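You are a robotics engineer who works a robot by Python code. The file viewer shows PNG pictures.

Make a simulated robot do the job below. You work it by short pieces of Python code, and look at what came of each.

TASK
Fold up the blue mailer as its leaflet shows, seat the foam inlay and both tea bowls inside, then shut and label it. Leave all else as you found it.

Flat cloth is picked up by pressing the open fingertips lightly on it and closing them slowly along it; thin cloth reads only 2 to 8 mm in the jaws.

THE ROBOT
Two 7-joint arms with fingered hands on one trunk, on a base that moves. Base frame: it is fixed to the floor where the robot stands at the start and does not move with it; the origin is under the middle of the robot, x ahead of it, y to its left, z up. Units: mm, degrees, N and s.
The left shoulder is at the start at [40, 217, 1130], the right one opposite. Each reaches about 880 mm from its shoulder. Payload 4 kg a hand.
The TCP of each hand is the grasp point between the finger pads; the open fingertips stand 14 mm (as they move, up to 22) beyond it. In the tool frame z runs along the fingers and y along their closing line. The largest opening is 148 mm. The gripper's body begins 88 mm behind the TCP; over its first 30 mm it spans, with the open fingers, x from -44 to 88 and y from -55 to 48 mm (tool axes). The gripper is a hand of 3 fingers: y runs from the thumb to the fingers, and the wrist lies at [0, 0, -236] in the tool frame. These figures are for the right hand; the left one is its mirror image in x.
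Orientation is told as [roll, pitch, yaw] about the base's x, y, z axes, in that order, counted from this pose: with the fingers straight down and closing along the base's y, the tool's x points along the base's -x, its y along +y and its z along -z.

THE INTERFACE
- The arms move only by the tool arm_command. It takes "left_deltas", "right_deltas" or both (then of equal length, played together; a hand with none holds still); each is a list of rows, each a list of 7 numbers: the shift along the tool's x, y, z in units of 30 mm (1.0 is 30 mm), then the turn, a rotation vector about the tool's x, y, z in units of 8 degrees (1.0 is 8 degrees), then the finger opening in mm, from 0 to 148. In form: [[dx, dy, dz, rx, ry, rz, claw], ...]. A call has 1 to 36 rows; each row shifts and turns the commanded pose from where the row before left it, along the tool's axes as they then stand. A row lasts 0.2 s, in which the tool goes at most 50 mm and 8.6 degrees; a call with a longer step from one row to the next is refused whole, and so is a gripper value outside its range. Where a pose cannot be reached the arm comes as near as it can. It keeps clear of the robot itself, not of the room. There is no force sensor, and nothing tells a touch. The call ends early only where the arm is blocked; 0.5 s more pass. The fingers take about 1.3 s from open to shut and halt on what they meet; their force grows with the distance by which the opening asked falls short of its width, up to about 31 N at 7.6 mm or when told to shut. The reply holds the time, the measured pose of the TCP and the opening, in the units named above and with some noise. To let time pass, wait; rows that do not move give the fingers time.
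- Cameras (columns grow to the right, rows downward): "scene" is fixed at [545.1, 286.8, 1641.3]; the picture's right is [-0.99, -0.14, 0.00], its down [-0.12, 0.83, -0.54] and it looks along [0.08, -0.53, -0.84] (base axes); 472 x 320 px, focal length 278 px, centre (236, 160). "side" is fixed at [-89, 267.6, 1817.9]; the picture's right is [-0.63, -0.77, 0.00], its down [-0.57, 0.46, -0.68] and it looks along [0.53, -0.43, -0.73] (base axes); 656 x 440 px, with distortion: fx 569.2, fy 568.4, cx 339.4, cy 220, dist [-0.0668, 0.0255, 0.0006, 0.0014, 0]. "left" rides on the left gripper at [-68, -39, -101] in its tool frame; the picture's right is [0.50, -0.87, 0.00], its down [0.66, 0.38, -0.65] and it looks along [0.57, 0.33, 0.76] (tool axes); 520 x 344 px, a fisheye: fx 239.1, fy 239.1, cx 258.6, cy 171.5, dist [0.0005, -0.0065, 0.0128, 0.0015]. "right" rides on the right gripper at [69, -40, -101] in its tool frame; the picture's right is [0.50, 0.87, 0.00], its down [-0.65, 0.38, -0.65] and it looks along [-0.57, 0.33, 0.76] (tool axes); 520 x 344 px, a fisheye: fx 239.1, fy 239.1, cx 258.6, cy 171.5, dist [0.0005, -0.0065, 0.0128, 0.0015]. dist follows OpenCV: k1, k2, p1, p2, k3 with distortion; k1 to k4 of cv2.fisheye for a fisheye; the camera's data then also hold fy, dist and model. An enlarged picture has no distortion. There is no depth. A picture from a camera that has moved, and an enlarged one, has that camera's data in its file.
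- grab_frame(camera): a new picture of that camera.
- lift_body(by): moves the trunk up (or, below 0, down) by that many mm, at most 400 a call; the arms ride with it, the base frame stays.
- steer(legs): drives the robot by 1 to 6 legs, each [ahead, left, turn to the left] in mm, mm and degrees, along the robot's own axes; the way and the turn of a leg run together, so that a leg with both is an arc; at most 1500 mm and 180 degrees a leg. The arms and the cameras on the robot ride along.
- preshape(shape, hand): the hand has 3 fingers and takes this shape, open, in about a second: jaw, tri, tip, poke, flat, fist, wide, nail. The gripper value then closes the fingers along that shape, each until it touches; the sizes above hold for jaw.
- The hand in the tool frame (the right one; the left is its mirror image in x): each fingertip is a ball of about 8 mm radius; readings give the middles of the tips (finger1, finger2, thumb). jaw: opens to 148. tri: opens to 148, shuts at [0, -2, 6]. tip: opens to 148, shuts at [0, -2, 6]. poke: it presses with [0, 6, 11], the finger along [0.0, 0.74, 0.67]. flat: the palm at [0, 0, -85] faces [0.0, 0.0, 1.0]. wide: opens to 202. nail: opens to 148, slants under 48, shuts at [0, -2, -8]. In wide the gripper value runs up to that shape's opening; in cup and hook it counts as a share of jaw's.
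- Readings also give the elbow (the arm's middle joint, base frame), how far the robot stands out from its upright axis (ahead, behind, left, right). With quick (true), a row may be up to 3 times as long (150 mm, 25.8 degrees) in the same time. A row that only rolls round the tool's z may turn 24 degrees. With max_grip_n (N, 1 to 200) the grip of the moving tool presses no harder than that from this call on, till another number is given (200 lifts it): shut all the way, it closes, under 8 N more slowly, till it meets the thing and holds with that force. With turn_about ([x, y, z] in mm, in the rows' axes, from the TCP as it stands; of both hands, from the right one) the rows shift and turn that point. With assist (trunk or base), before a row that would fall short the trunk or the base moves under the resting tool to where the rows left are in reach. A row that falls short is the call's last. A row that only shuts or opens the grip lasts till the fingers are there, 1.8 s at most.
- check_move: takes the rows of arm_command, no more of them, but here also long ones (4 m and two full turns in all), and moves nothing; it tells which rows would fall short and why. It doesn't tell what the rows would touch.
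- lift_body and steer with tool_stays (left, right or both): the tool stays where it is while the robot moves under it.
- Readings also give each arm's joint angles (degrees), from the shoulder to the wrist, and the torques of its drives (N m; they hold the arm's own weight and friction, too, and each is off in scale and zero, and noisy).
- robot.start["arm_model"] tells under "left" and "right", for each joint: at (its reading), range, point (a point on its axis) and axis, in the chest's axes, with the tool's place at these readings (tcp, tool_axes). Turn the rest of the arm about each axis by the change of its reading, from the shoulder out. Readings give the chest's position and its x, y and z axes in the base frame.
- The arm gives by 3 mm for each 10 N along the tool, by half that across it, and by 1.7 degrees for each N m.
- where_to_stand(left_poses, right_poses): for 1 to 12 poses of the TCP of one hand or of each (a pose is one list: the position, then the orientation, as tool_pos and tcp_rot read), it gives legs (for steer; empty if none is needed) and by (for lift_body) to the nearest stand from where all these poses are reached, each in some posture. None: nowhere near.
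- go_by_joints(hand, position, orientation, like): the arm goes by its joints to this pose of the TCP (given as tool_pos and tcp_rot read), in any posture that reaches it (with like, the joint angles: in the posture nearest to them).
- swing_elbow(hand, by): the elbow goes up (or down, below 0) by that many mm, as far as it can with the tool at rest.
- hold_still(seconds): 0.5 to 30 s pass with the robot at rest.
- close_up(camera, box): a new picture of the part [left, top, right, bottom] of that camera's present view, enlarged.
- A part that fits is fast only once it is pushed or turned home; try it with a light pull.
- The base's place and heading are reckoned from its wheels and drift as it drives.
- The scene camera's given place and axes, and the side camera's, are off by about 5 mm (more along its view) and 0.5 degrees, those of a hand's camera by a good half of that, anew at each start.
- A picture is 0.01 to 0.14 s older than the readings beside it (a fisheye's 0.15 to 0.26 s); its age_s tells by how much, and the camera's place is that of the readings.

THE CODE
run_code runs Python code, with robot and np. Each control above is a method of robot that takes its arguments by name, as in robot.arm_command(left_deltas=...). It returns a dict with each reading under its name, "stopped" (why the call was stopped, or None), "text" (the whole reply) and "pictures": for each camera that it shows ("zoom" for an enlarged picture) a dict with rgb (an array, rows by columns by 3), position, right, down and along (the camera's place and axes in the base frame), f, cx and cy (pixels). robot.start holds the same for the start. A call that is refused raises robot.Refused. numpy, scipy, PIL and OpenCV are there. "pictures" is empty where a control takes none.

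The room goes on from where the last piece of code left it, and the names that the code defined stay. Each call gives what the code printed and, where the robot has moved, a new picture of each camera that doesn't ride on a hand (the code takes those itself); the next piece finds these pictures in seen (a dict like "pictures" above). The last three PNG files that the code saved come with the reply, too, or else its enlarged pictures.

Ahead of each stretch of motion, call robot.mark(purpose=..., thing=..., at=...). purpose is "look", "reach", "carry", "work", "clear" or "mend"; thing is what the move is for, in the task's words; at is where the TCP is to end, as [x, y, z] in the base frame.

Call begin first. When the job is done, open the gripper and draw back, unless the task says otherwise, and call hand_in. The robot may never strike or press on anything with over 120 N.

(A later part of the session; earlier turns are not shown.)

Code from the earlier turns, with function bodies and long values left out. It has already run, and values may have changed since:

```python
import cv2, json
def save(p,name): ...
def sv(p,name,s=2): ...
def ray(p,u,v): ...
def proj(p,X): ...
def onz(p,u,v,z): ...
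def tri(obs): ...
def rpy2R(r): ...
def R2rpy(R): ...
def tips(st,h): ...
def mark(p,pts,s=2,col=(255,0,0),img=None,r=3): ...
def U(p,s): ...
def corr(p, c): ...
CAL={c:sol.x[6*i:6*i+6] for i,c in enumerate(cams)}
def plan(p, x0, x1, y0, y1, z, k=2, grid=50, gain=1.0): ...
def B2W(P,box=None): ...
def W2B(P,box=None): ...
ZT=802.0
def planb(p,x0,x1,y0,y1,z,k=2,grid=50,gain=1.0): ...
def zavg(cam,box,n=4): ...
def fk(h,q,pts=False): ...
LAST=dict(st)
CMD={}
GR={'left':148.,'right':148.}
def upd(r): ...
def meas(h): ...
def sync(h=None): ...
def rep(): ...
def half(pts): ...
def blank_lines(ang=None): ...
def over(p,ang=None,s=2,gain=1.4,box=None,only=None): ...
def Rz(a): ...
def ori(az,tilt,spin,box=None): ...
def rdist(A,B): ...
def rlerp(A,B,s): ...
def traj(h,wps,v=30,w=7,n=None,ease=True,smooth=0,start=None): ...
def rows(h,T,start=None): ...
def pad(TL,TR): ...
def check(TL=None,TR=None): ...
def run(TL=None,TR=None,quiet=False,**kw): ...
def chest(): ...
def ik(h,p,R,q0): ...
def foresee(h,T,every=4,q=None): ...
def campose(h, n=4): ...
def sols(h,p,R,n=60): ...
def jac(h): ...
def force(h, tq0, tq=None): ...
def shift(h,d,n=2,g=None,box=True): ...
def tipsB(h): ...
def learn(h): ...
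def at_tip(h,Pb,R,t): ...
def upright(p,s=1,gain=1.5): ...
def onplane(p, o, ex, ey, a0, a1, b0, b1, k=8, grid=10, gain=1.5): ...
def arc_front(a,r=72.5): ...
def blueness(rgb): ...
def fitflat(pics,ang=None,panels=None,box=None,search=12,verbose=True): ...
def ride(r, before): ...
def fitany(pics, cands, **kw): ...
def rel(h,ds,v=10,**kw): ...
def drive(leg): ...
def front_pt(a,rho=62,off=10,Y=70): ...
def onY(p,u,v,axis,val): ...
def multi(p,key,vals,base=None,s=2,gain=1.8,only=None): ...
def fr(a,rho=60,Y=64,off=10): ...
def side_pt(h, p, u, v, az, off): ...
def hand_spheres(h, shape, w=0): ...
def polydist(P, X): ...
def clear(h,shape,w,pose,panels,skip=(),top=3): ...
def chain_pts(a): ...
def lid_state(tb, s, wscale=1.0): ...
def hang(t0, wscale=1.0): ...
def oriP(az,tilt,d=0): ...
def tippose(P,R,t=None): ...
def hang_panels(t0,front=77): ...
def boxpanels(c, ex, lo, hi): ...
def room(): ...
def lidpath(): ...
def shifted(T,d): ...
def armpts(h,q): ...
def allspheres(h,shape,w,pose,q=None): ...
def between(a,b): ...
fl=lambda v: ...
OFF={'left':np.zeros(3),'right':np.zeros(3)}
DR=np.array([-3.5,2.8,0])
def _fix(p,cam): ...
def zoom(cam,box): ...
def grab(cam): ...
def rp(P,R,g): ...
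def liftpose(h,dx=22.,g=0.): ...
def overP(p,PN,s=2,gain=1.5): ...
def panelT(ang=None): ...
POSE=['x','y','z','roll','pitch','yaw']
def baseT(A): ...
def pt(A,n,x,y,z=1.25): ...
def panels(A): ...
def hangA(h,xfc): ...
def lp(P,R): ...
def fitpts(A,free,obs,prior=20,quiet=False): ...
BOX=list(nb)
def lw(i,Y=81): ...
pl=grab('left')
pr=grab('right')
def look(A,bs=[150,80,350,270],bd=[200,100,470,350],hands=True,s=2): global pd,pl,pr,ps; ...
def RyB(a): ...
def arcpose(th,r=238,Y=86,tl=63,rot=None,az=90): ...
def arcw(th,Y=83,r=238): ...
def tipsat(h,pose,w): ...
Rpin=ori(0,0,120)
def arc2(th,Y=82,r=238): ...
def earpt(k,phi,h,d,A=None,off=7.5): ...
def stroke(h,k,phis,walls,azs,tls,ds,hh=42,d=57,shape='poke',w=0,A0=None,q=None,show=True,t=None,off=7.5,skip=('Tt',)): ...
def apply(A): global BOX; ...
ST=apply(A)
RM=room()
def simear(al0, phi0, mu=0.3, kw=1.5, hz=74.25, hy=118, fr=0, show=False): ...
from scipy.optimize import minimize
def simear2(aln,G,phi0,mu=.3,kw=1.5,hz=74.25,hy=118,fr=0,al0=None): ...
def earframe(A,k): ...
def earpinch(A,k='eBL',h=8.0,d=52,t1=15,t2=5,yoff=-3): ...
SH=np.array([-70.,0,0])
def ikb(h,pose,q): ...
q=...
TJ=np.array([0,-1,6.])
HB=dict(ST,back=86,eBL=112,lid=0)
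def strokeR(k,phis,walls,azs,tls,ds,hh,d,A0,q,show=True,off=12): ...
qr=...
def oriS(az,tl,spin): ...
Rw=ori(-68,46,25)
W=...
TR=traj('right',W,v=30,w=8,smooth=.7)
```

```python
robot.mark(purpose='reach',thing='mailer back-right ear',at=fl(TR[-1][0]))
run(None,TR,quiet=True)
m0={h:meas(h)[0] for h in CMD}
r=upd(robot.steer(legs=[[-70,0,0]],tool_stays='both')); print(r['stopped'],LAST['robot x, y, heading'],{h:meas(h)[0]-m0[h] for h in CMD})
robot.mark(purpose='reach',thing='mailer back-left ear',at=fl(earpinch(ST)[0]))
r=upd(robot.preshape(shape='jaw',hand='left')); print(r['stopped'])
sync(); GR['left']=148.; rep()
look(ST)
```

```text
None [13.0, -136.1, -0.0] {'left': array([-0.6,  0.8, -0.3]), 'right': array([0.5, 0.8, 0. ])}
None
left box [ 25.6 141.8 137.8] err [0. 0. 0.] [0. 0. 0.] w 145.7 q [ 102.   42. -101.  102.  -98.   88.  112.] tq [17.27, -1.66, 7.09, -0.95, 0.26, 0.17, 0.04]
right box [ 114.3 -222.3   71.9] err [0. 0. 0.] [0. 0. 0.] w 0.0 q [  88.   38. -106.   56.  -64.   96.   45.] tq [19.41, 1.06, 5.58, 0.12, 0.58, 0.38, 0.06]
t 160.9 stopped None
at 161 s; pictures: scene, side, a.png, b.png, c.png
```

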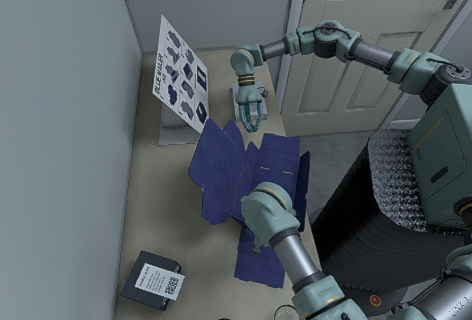

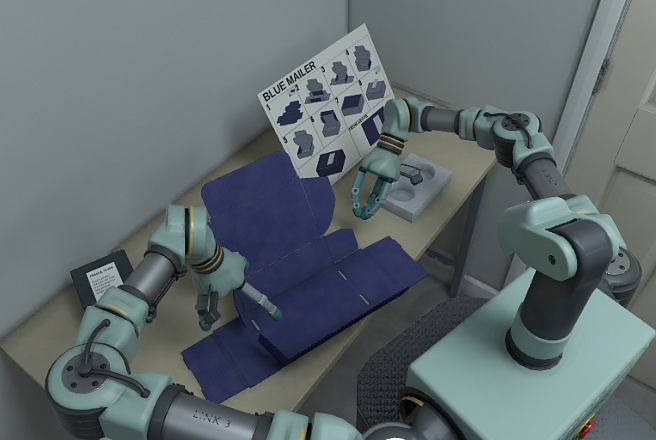

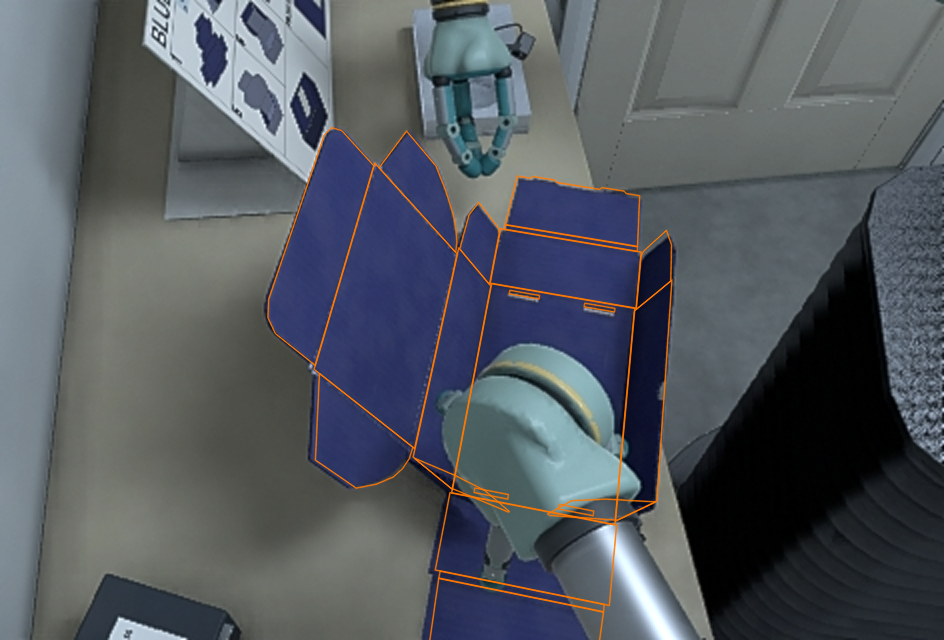

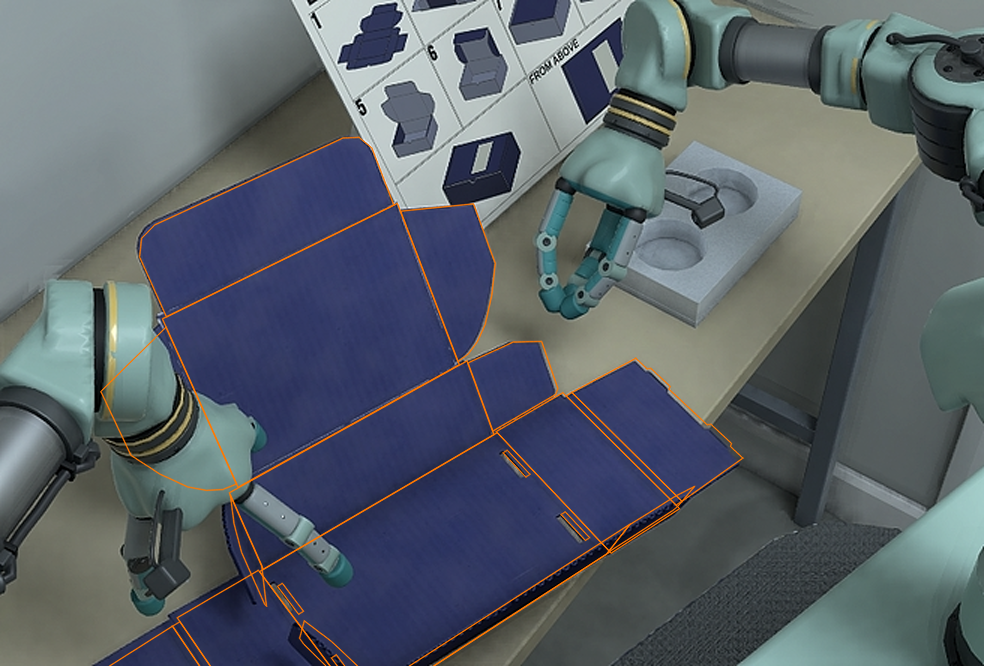

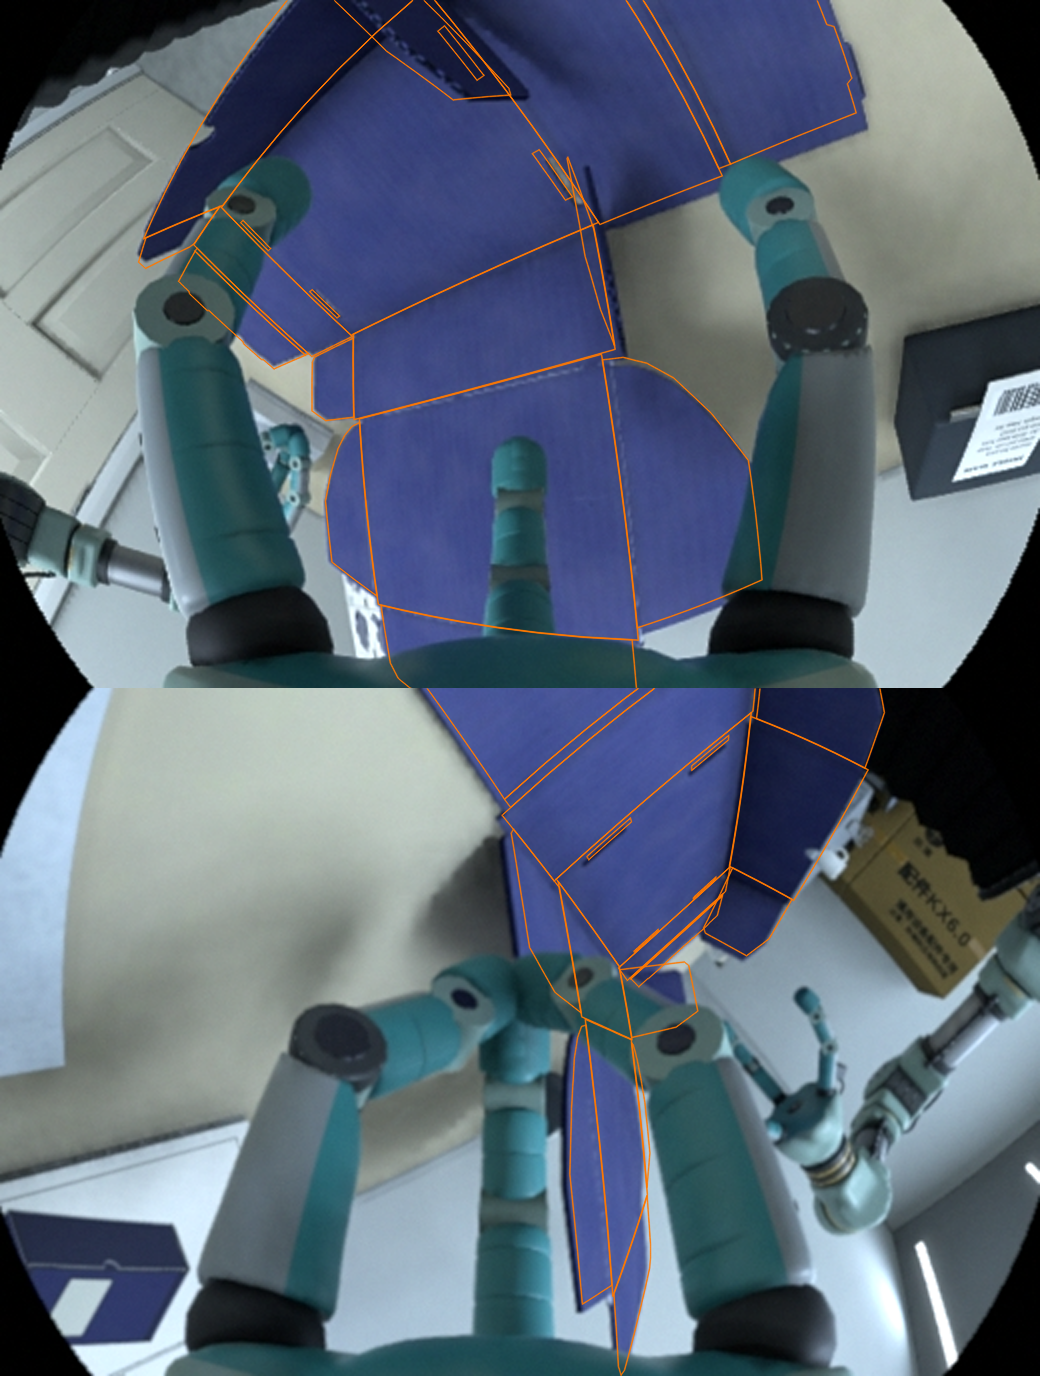

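```python
print(CAL, DR)
ps2=zavg('scene',[190,115,350,295]); pd2=zavg('side',[170,210,450,420])
FL=('bL','sL','bR','sR')
for nm,pp in(('scene',[ps2]),('side',[pd2]),('both',[ps2,pd2])):
    print(nm,end=' '); b=fitflat(pp,panels=FL,search=8)
nb=b
for nm,pp in(('left',[pl]),('right',[pr])):
    try: print(nm,end=' '); fitflat(pp,panels=FL,search=8,box=nb)
    except Exception as e: print(e)
```

```text
{'scene': array([  0.2,   0.3,  -0.3,   1.5,   2.6, -18.3]), 'side': array([-0.1, -0. ,  0.4, -0.7, -1. ,  0.1]), 'left': array([ 0. , -0.1, -0.1, -1.8, -1.1,  1.4]), 'right': array([ 0. ,  0. ,  0.1,  0.1, -1.1, -1.1])} [-3.5  2.8  0. ]
scene fit [472.35, -109.54, -3.99] 105 rms 0.45
side fit [472.58, -108.95, -3.96] 132 rms 1.14
both fit [472.38, -109.4, -3.97] 228 rms 0.79
left fit [473.59, -108.32, -4.31] 59 rms 0.22
right fit [476.52, -302.69, -9.02] 11 rms 0.96
at 161 s; pictures: 540_zoom.png, 541_zoom.png, 542_zoom.png
```

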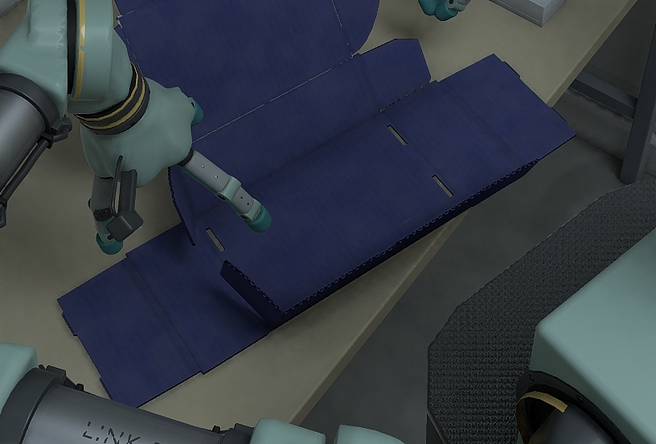

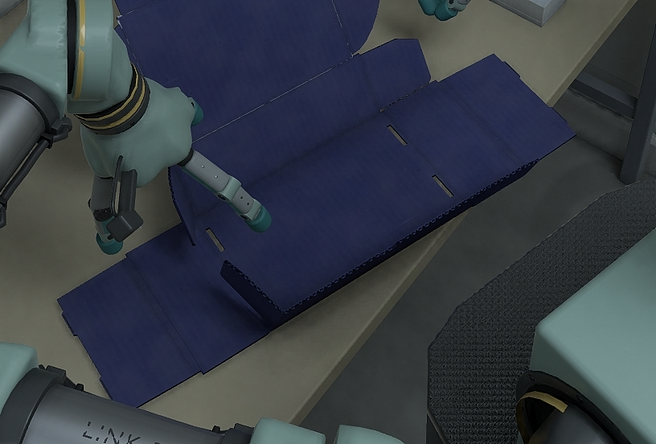

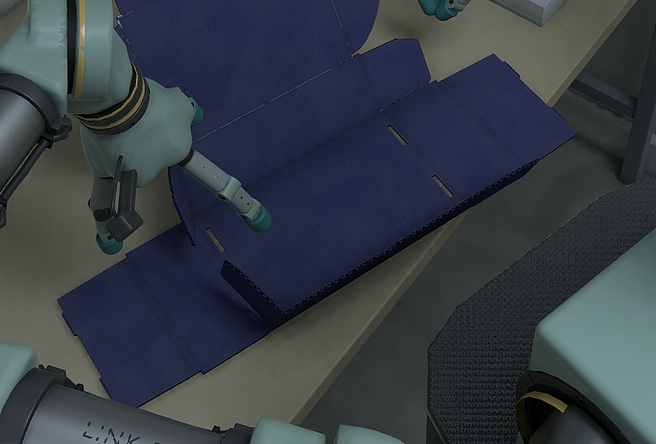

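```python
BOX=[472.6,-109.1,-4.0]; RM=room()
def drawtips(p,s=1.5,gain=1.6,PN=None,hs=('left','right')):
    a=over(p,False,s,gain) if PN is None else overP(p,PN,s,gain)
    for h in hs:
        for t in tips(LAST,h):
            q=(proj(p,t)[0]+.5)*s-.5; r_=8*p['f']/np.linalg.norm(t-p['position'])*s
            if np.all(np.abs(q)<5000): cv2.circle(a,tuple(np.round(q*8).astype(int)),int(r_*8),(255,255,0),1,cv2.LINE_AA,3)
    return a
def zat(cam,P,half=30,n=4):
    p=grab(cam); c=proj(p,P)[0]; H,W=p['rgb'].shape[:2]; hw=half*W/H
    c=np.clip(c,[hw,half],[W-hw,H-half]); return zavg(cam,[int(c[0]-hw),int(c[1]-half),int(c[0]+hw),int(c[1]+half)],n)
a1=drawtips(zat('scene',meas('right')[0],25),1.39); a2=drawtips(zat('side',meas('right')[0],35),1); a3=drawtips(zat('side',meas('left')[0],55),1); a4=drawtips(zat('scene',meas('left')[0],40),1.39)
def grid(*im):
    h=min(i.shape[0] for i in im); w=min(i.shape[1] for i in im); im=[i[:h,:w] for i in im]
    if len(im)%2: im=im+[im[0]*0]
    return np.vstack([np.hstack(im[i:i+2]) for i in range(0,len(im),2)])
sv(grid(a1,a2,a4,a3),'a.png',1)
ST.update(front=71,eFL=76,eBL=69,back=58.5)
PN=panels(ST); sv(overP(pd2,PN,1.5,1.8),'b.png',1); sv(overP(pl,PN,2,1.5),'c.png',1)
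```

```text
at 161 s; pictures: a.png, b.png, c.png
```

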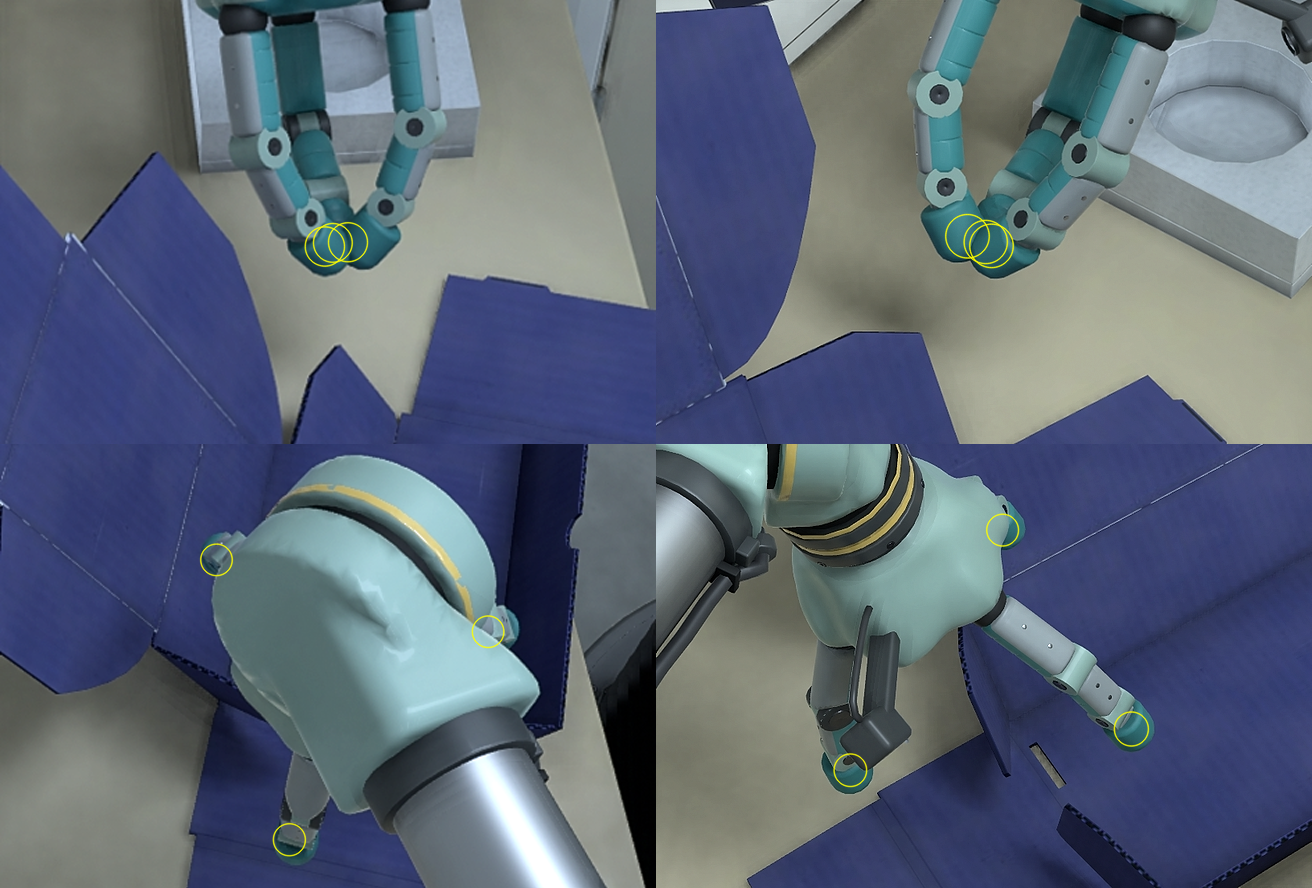

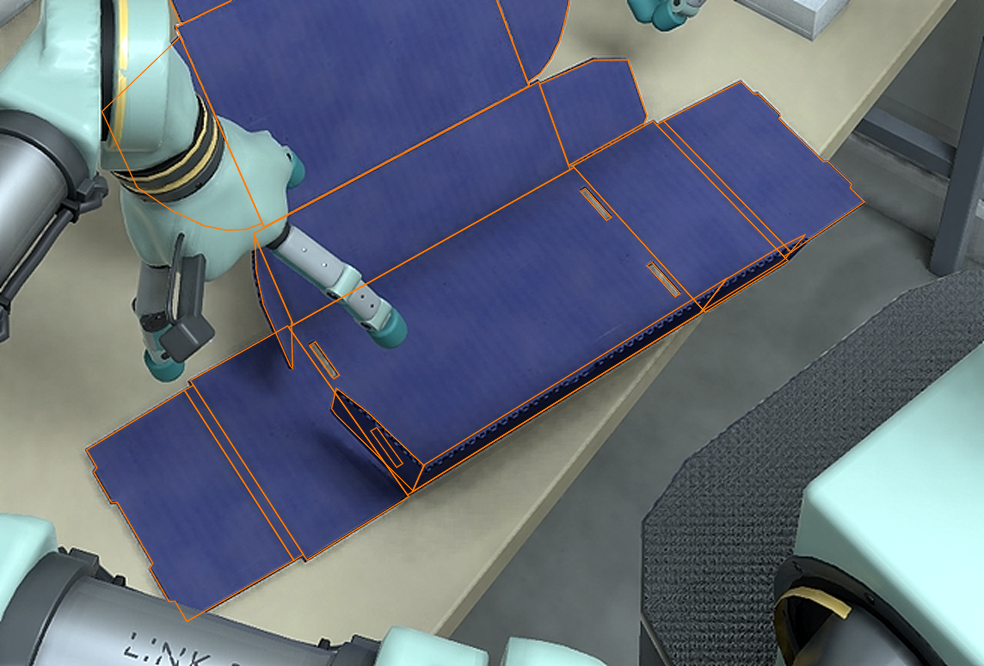

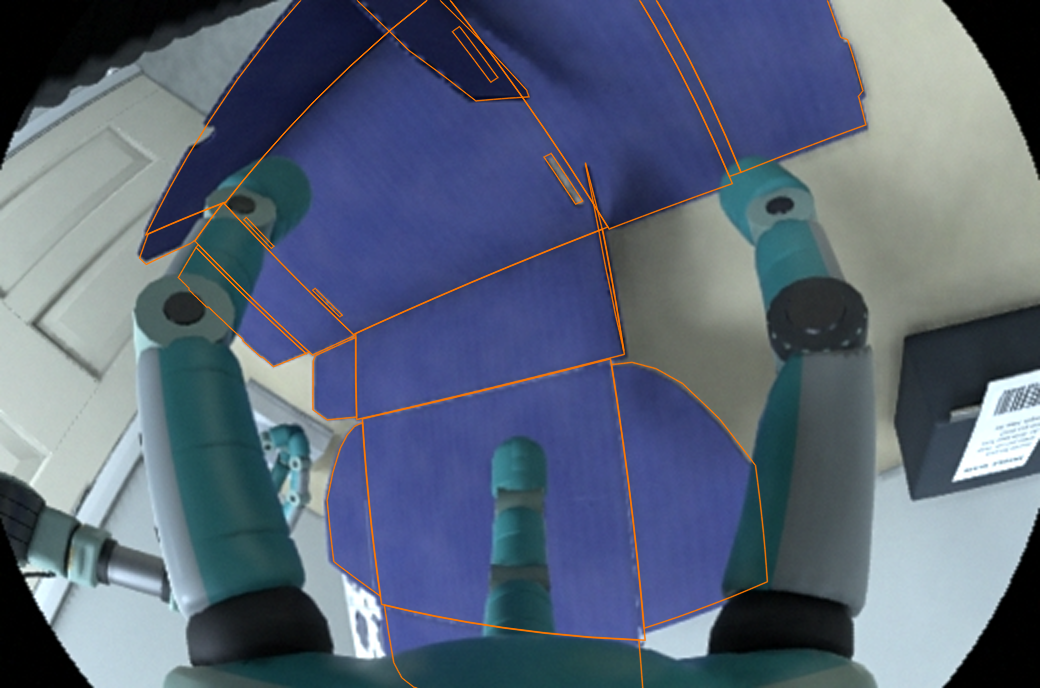

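```python
OFF['left']=np.array([1.,0,0])
def lpz(pose,g,v=None): 
    w=(pose[0]-OFF['left'],pose[1],g); return w+(v,) if v else w
W=[lpz(earpinch(ST,h=88,d=54,t1=17,yoff=-7),40),lpz(earpinch(ST,h=55,d=53,t1=17,yoff=-6.5),36,20),lpz(earpinch(ST,h=9,d=52,t1=17,yoff=-6),32,16)]
T=traj('left',W,v=25,w=7,smooth=.4); print(len(T),check(T))
PN=panels(ST)
for p,R,g in T: print(W2B(p).round(0),round(g),clear('left','jaw',g,(p+OFF['left'],R),PN,(),3))
foresee('left',T)
```

```text
12 every row is in reach
left fingertips at the last pose, as now bent (base frame): [[441.0, 7.0, 856.0], [562.0, -48.0, 827.0], [548.0, 88.0, 829.0]]
[ 24. 137. 136.] 141 [(53.2, 'At', 'lid'), (55.0, 'At', 'dL'), (57.2, 'Bt', 'eFL')]
[ 32. 135. 132.] 126 [(49.1, 'At', 'lid'), (50.9, 'At', 'dL'), (54.4, 'Bt', 'eFL')]
[ 43. 133. 126.] 105 [(43.8, 'At', 'lid'), (45.4, 'At', 'dL'), (47.8, 'At', 'eBL')]
[ 54. 132. 121.] 85 [(38.6, 'At', 'lid'), (39.6, 'Tt', 'eBL'), (39.7, 'At', 'dL')]
[ 65. 130. 116.] 65 [(32.1, 'Tt', 'eBL'), (33.5, 'At', 'lid'), (34.0, 'At', 'dL')]
[ 75. 128. 110.] 44 [(23.8, 'Tt', 'eBL'), (28.5, 'Ad', 'lid'), (28.6, 'Ad', 'dL')]
[ 70. 127.  96.] 38 [(13.5, 'At', 'eBL'), (26.4, 'Ad', 'lid'), (26.5, 'Ad', 'dL')]
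[ 62. 127.  81.] 36 [(10.2, 'Tt', 'eBL'), (26.0, 'Am', 'lid'), (26.1, 'Ad', 'back')]
[ 54. 128.  68.] 35 [(9.7, 'Tt', 'eBL'), (25.3, 'Am', 'lid'), (25.6, 'Am', 'back')]
[ 46. 128.  55.] 33 [(9.2, 'Bt', 'eBL'), (24.6, 'Am', 'lid'), (24.8, 'Am', 'back')]
[ 41. 128.  45.] 32 [(8.9, 'At', 'eBL'), (24.2, 'Am', 'back'), (24.2, 'Am', 'lid')]
[ 38. 128.  41.] 32 [(8.7, 'At', 'eBL'), (21.0, 'Bt', 'eFL'), (21.2, 'At', 'base')]
0 [ 102.   40. -101.   99.  -98.   90.  110.] 0.0 [ 344.  299. 1186.]
4 [ 102.   25. -109.   77.  -96.  101.   85.] 0.0 [ 388.  216. 1193.]
8 [  98.   23. -112.   76.  -98.  100.   83.] 0.0 [ 397.  203. 1169.]
11 [  95.   25. -112.   81.  -99.   96.   88.] 0.0 [ 394.  213. 1153.]
at 161 s; pictures: scene, side
```

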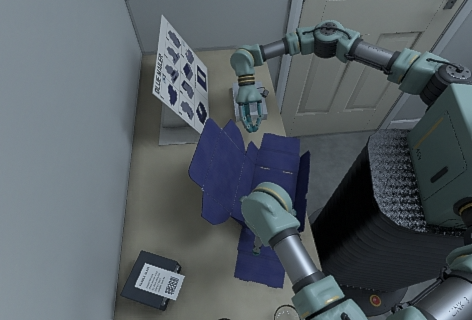

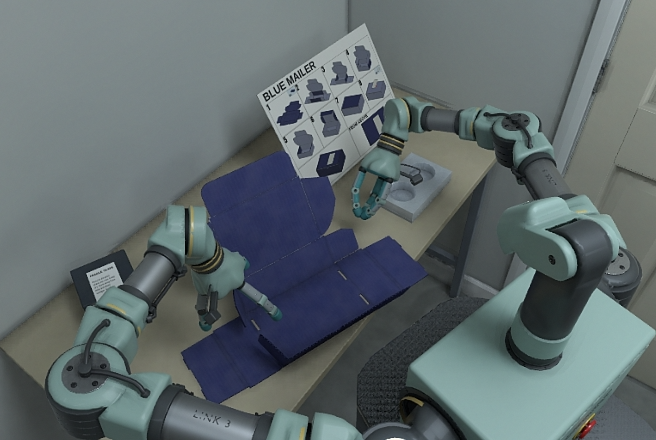

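```python
robot.mark(purpose='reach',thing='mailer back-left ear',at=fl(T[-1][0]))
run(T); learn('left')
def inear(A,k,P):
    T=np.linalg.inv(baseT(A)@panelT({a:v for a,v in A.items() if a not in POSE})[k]); Q=(np.c_[P,np.ones(len(P))]@T.T)[:,:3]
    return np.c_[np.abs(Q[:,0])-76.5,np.abs(Q[:,1])-114.5,1.25-Q[:,2]]
print(inear(ST,'eBL',tipsB('left')))
PN=panels(ST); pl=grab('left')
a1=drawtips(zat('side',B2W([35,128,35]),40),1.4,2.0,PN); sv(a1,'a.png',1)
sv(drawtips(pl,2,1.6,PN),'b.png',1)
```

```text
left box [ 38.2 127.2  42.7] err [-0.1 -0.4  1.9] [-0.1 -0.1  0.1] w 31.4 q [  96.   26. -111.   82. -100.   96.   89.] tq [20.44, -0.1, 6.52, -1.02, 0.22, 0.38, 0.03]
right box [ 116.  -225.2   71.8] err [-0.1 -0.3 -0.1] [0. 0. 0.] w 0.0 q [  88.   38. -106.   56.  -64.   96.   45.] tq [19.77, 1.14, 5.41, -0.46, 0.61, 0.38, -0.01]
t 164.4 stopped None
[[  2.7  72.2 -19.4]
 [ 14.7  33.9 -19.3]
 [ 11.7  55.   16.5]]
at 164 s; pictures: scene, side, a.png, b.png
```

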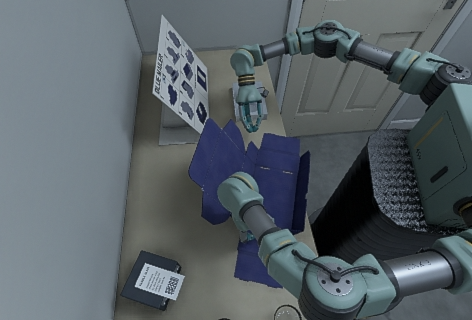

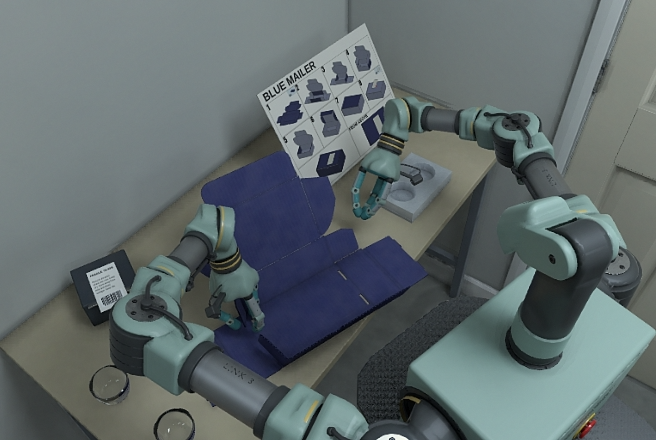

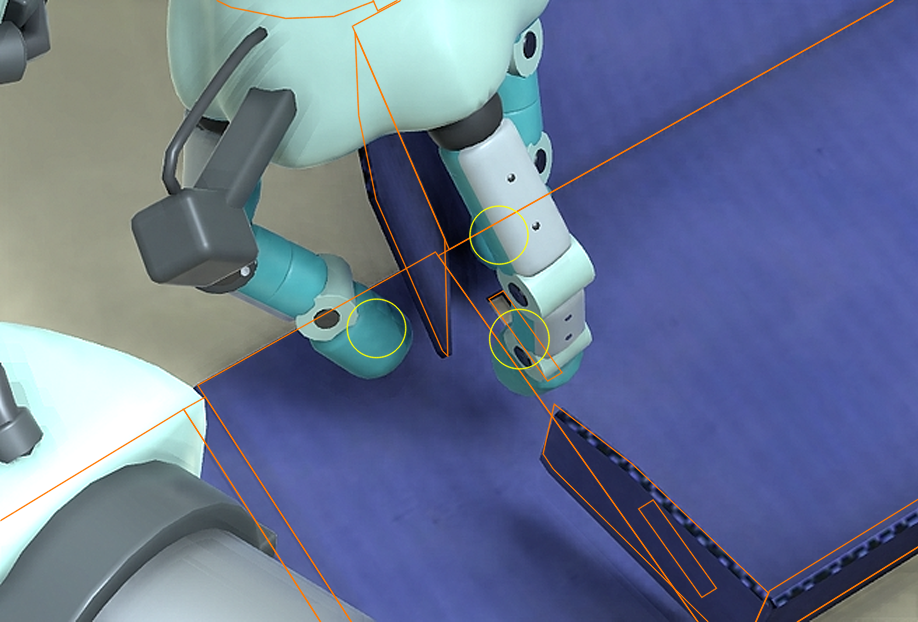

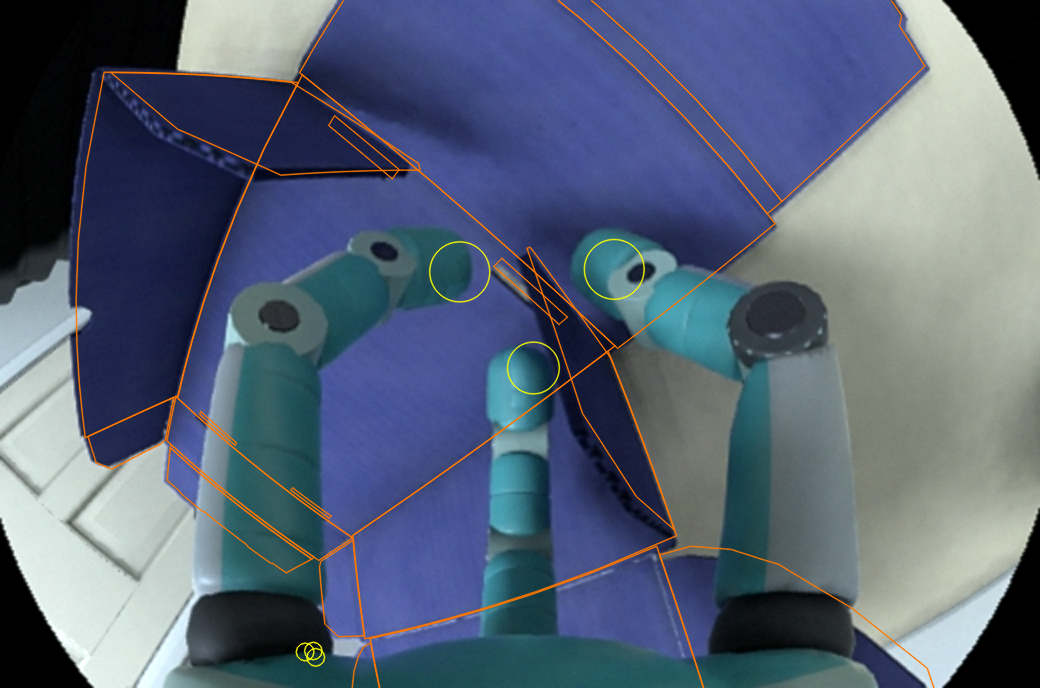

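```python
T=traj('left',[lpz(earpinch(ST,h=8.6,d=52,t1=17,yoff=-3.1),0)],n=3); T.append(T[-1])
robot.mark(purpose='reach',thing='mailer back-left ear',at=fl(T[-1][0]))
run(T,max_grip_n=200)
print(inear(ST,'eBL',tipsB('left')),LAST['left_fingertips'])
pl=grab('left')
a1=drawtips(zat('side',B2W([35,128,35]),40),1.4,2.0,PN); sv(a1,'a.png',1)
sv(drawtips(pl,2,1.6,PN),'b.png',1)
```

```text
left box [ 39.  129.1  39.6] err [-1.2 -1.6  1.4] [-0.1 -0.1  0.1] w 3.9 q [  96.   26. -111.   82. -100.   96.   88.] tq [19.77, -0.59, 6.51, -0.97, 0.25, 0.35, -0.01]
right box [ 116.1 -225.2   71.7] err [ 0.  -0.3 -0.2] [0. 0. 0.] w 0.0 q [  88.   38. -106.   56.  -64.   96.   45.] tq [19.94, 1.21, 5.43, -0.3, 0.56, 0.45, 0.02]
t 165.8 stopped None
[[ 7.2 57.7 -8.4]
 [ 9.1 48.  -8.3]
 [ 9.5 53.   4.3]] [[-5.5, 3.8, 4.2], [4.4, 3.8, 5.2], [-0.3, -8.9, 4.4]]
at 166 s; pictures: scene, side, a.png, b.png
```

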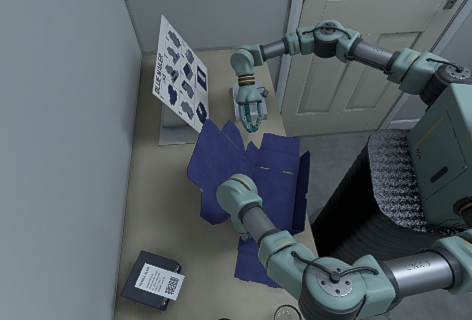

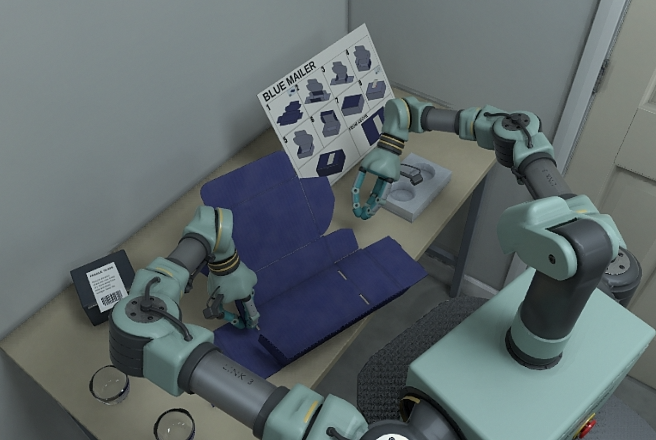

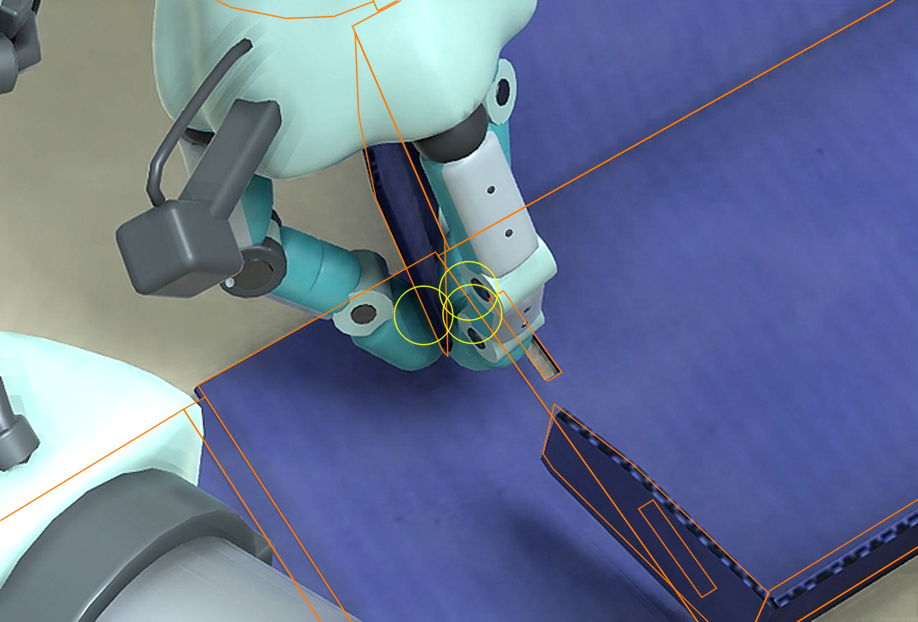

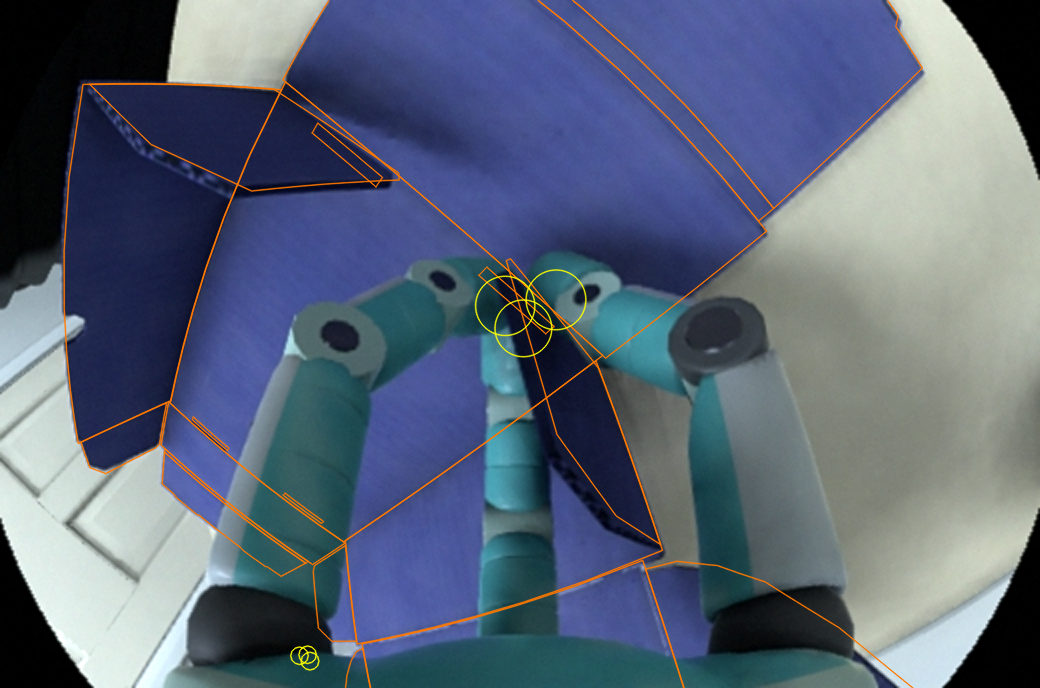

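```python
def B2WT(): 
    T=np.eye(4); T[:3,:3]=Rz(BOX[2]); T[:3,3]=[BOX[0],BOX[1],ZT]; return T
def PT(A,k): return B2WT()@baseT(A)@panelT({a:v for a,v in A.items() if a not in POSE})[k]
def ride(pose,A0,A1,k):
    M=PT(A1,k)@np.linalg.inv(PT(A0,k)); return M[:3,:3]@pose[0]+M[:3,3],M[:3,:3]@pose[1]
P0=CMD['left']
W=[ride(P0,ST,dict(ST,back=b,eBL=ph),'eBL')+(0,) for b,ph in((62,80),(67,91),(73,101),(79,107),(85,110))]
T=traj('left',W,v=8,w=5,smooth=.5); print(len(T),check(T),W2B(T[-1][0]))
tq0L=list(LAST['left_joint torques'])
robot.mark(purpose='work',thing='mailer back wall',at=fl(T[-1][0]))
run(T); print(tipsB('left'),force('left',tq0L))
HB=dict(ST,back=85,eBL=110,lid=-1)
look(HB)
```

```text
13 every row is in reach
left fingertips at the last pose, as now bent (base frame): [[504.0, -22.0, 816.0], [514.0, -19.0, 818.0], [506.0, -8.0, 817.0]] [29.1 93.8 17.9]
left box [27.6 93.3 18.9] err [-1.6 -0.3  1. ] [ 0.   0.1 -0.3] w 4.6 q [  95.   23. -112.  106. -130.   93.  164.] tq [18.02, 0.09, 6.5, -0.44, -0.22, 0.1, 0.05]
right box [ 116.  -225.4   71.7] err [-0.1 -0.5 -0.2] [0. 0. 0.] w 0.0 q [  88.   38. -106.   56.  -64.   96.   45.] tq [19.69, 0.88, 5.22, -0.27, 0.61, 0.42, 0.01]
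t 168.9 stopped None
[[ 25.   89.1  13.8]
 [ 34.4  92.5  16. ]
 [ 25.3 101.9  14.8]] [-2.1  0.2  2.2]
at 169 s; pictures: scene, side, a.png, b.png, c.png
```

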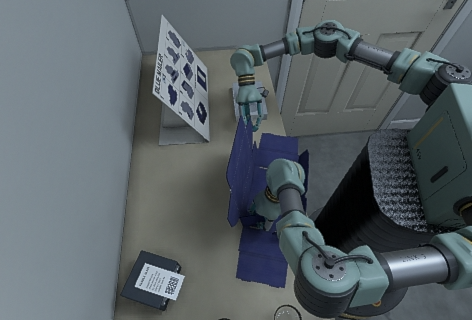

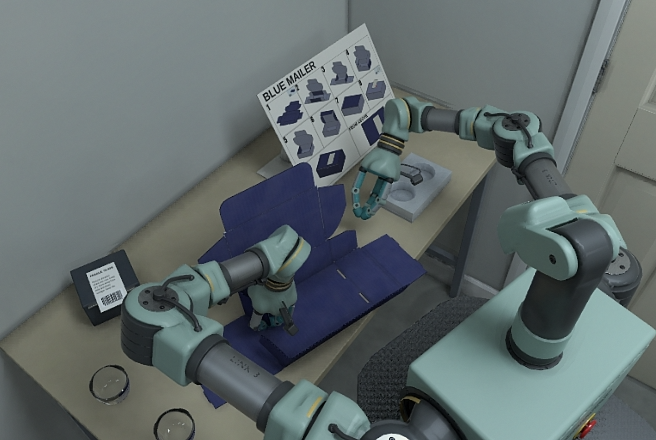

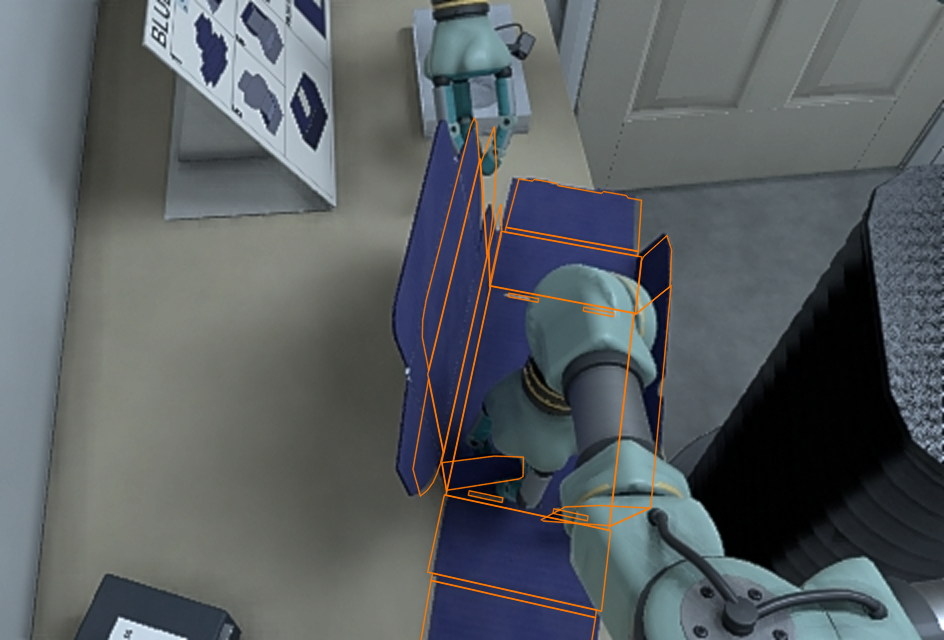

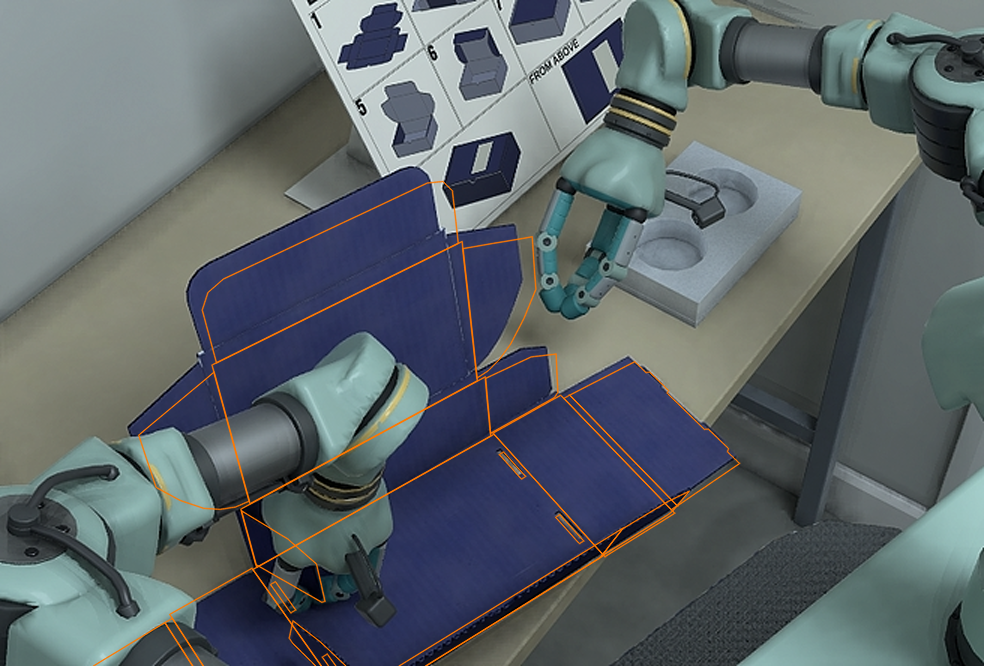

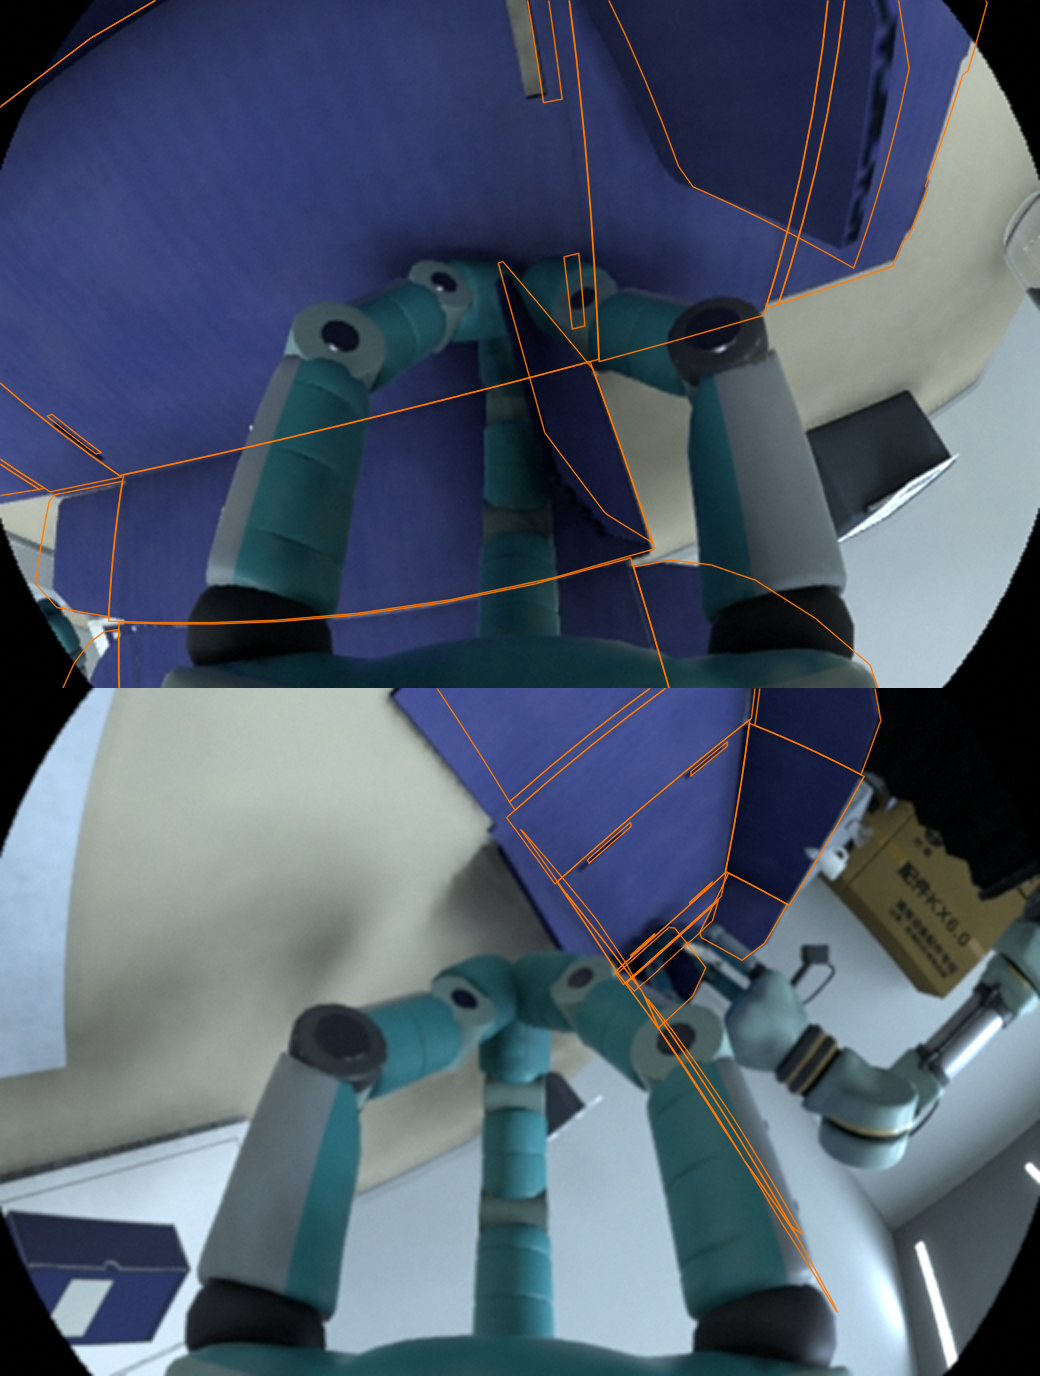

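```python
T=traj('left',[(CMD['left'][0]+[0,0,-14],None,0)],n=4)
robot.mark(purpose='work',thing='mailer base',at=fl(B2W([28,93,16])))
run(T); print(tipsB('left'),force('left',tq0L))
ps2=zavg('scene',[190,115,350,295]); pd2=zavg('side',[170,210,450,420])
BOX=fitflat([ps2,pd2],panels=FL,search=8); RM=room()
look(HB)
```

```text
left box [28.5 93.8 13.9] err [-0.6  0.1 10. ] [ 0.1 -0.3 -0.1] w 5.0 q [  94.   23. -112.  106. -131.   93.  164.] tq [10.99, -1.54, 3.02, -0.79, 0.16, -0.49, -0.03]
right box [ 115.1 -226.4   73.3] err [-1.1 -1.5  1.4] [ 0.1 -0.2  0. ] w 0.0 q [  88.   38. -106.   55.  -64.   97.   45.] tq [19.36, 0.72, 5.4, -0.72, 0.63, 0.52, -0.04]
t 169.9 stopped None
[[ 26.   89.6   8.8]
 [ 35.4  93.   11. ]
 [ 26.2 102.4   9.8]] [-3.8  1.9 18.3]
fit [474.57, -110.13, -2.72] 173 rms 0.66
at 170 s; pictures: scene, side, a.png, b.png, c.png
```

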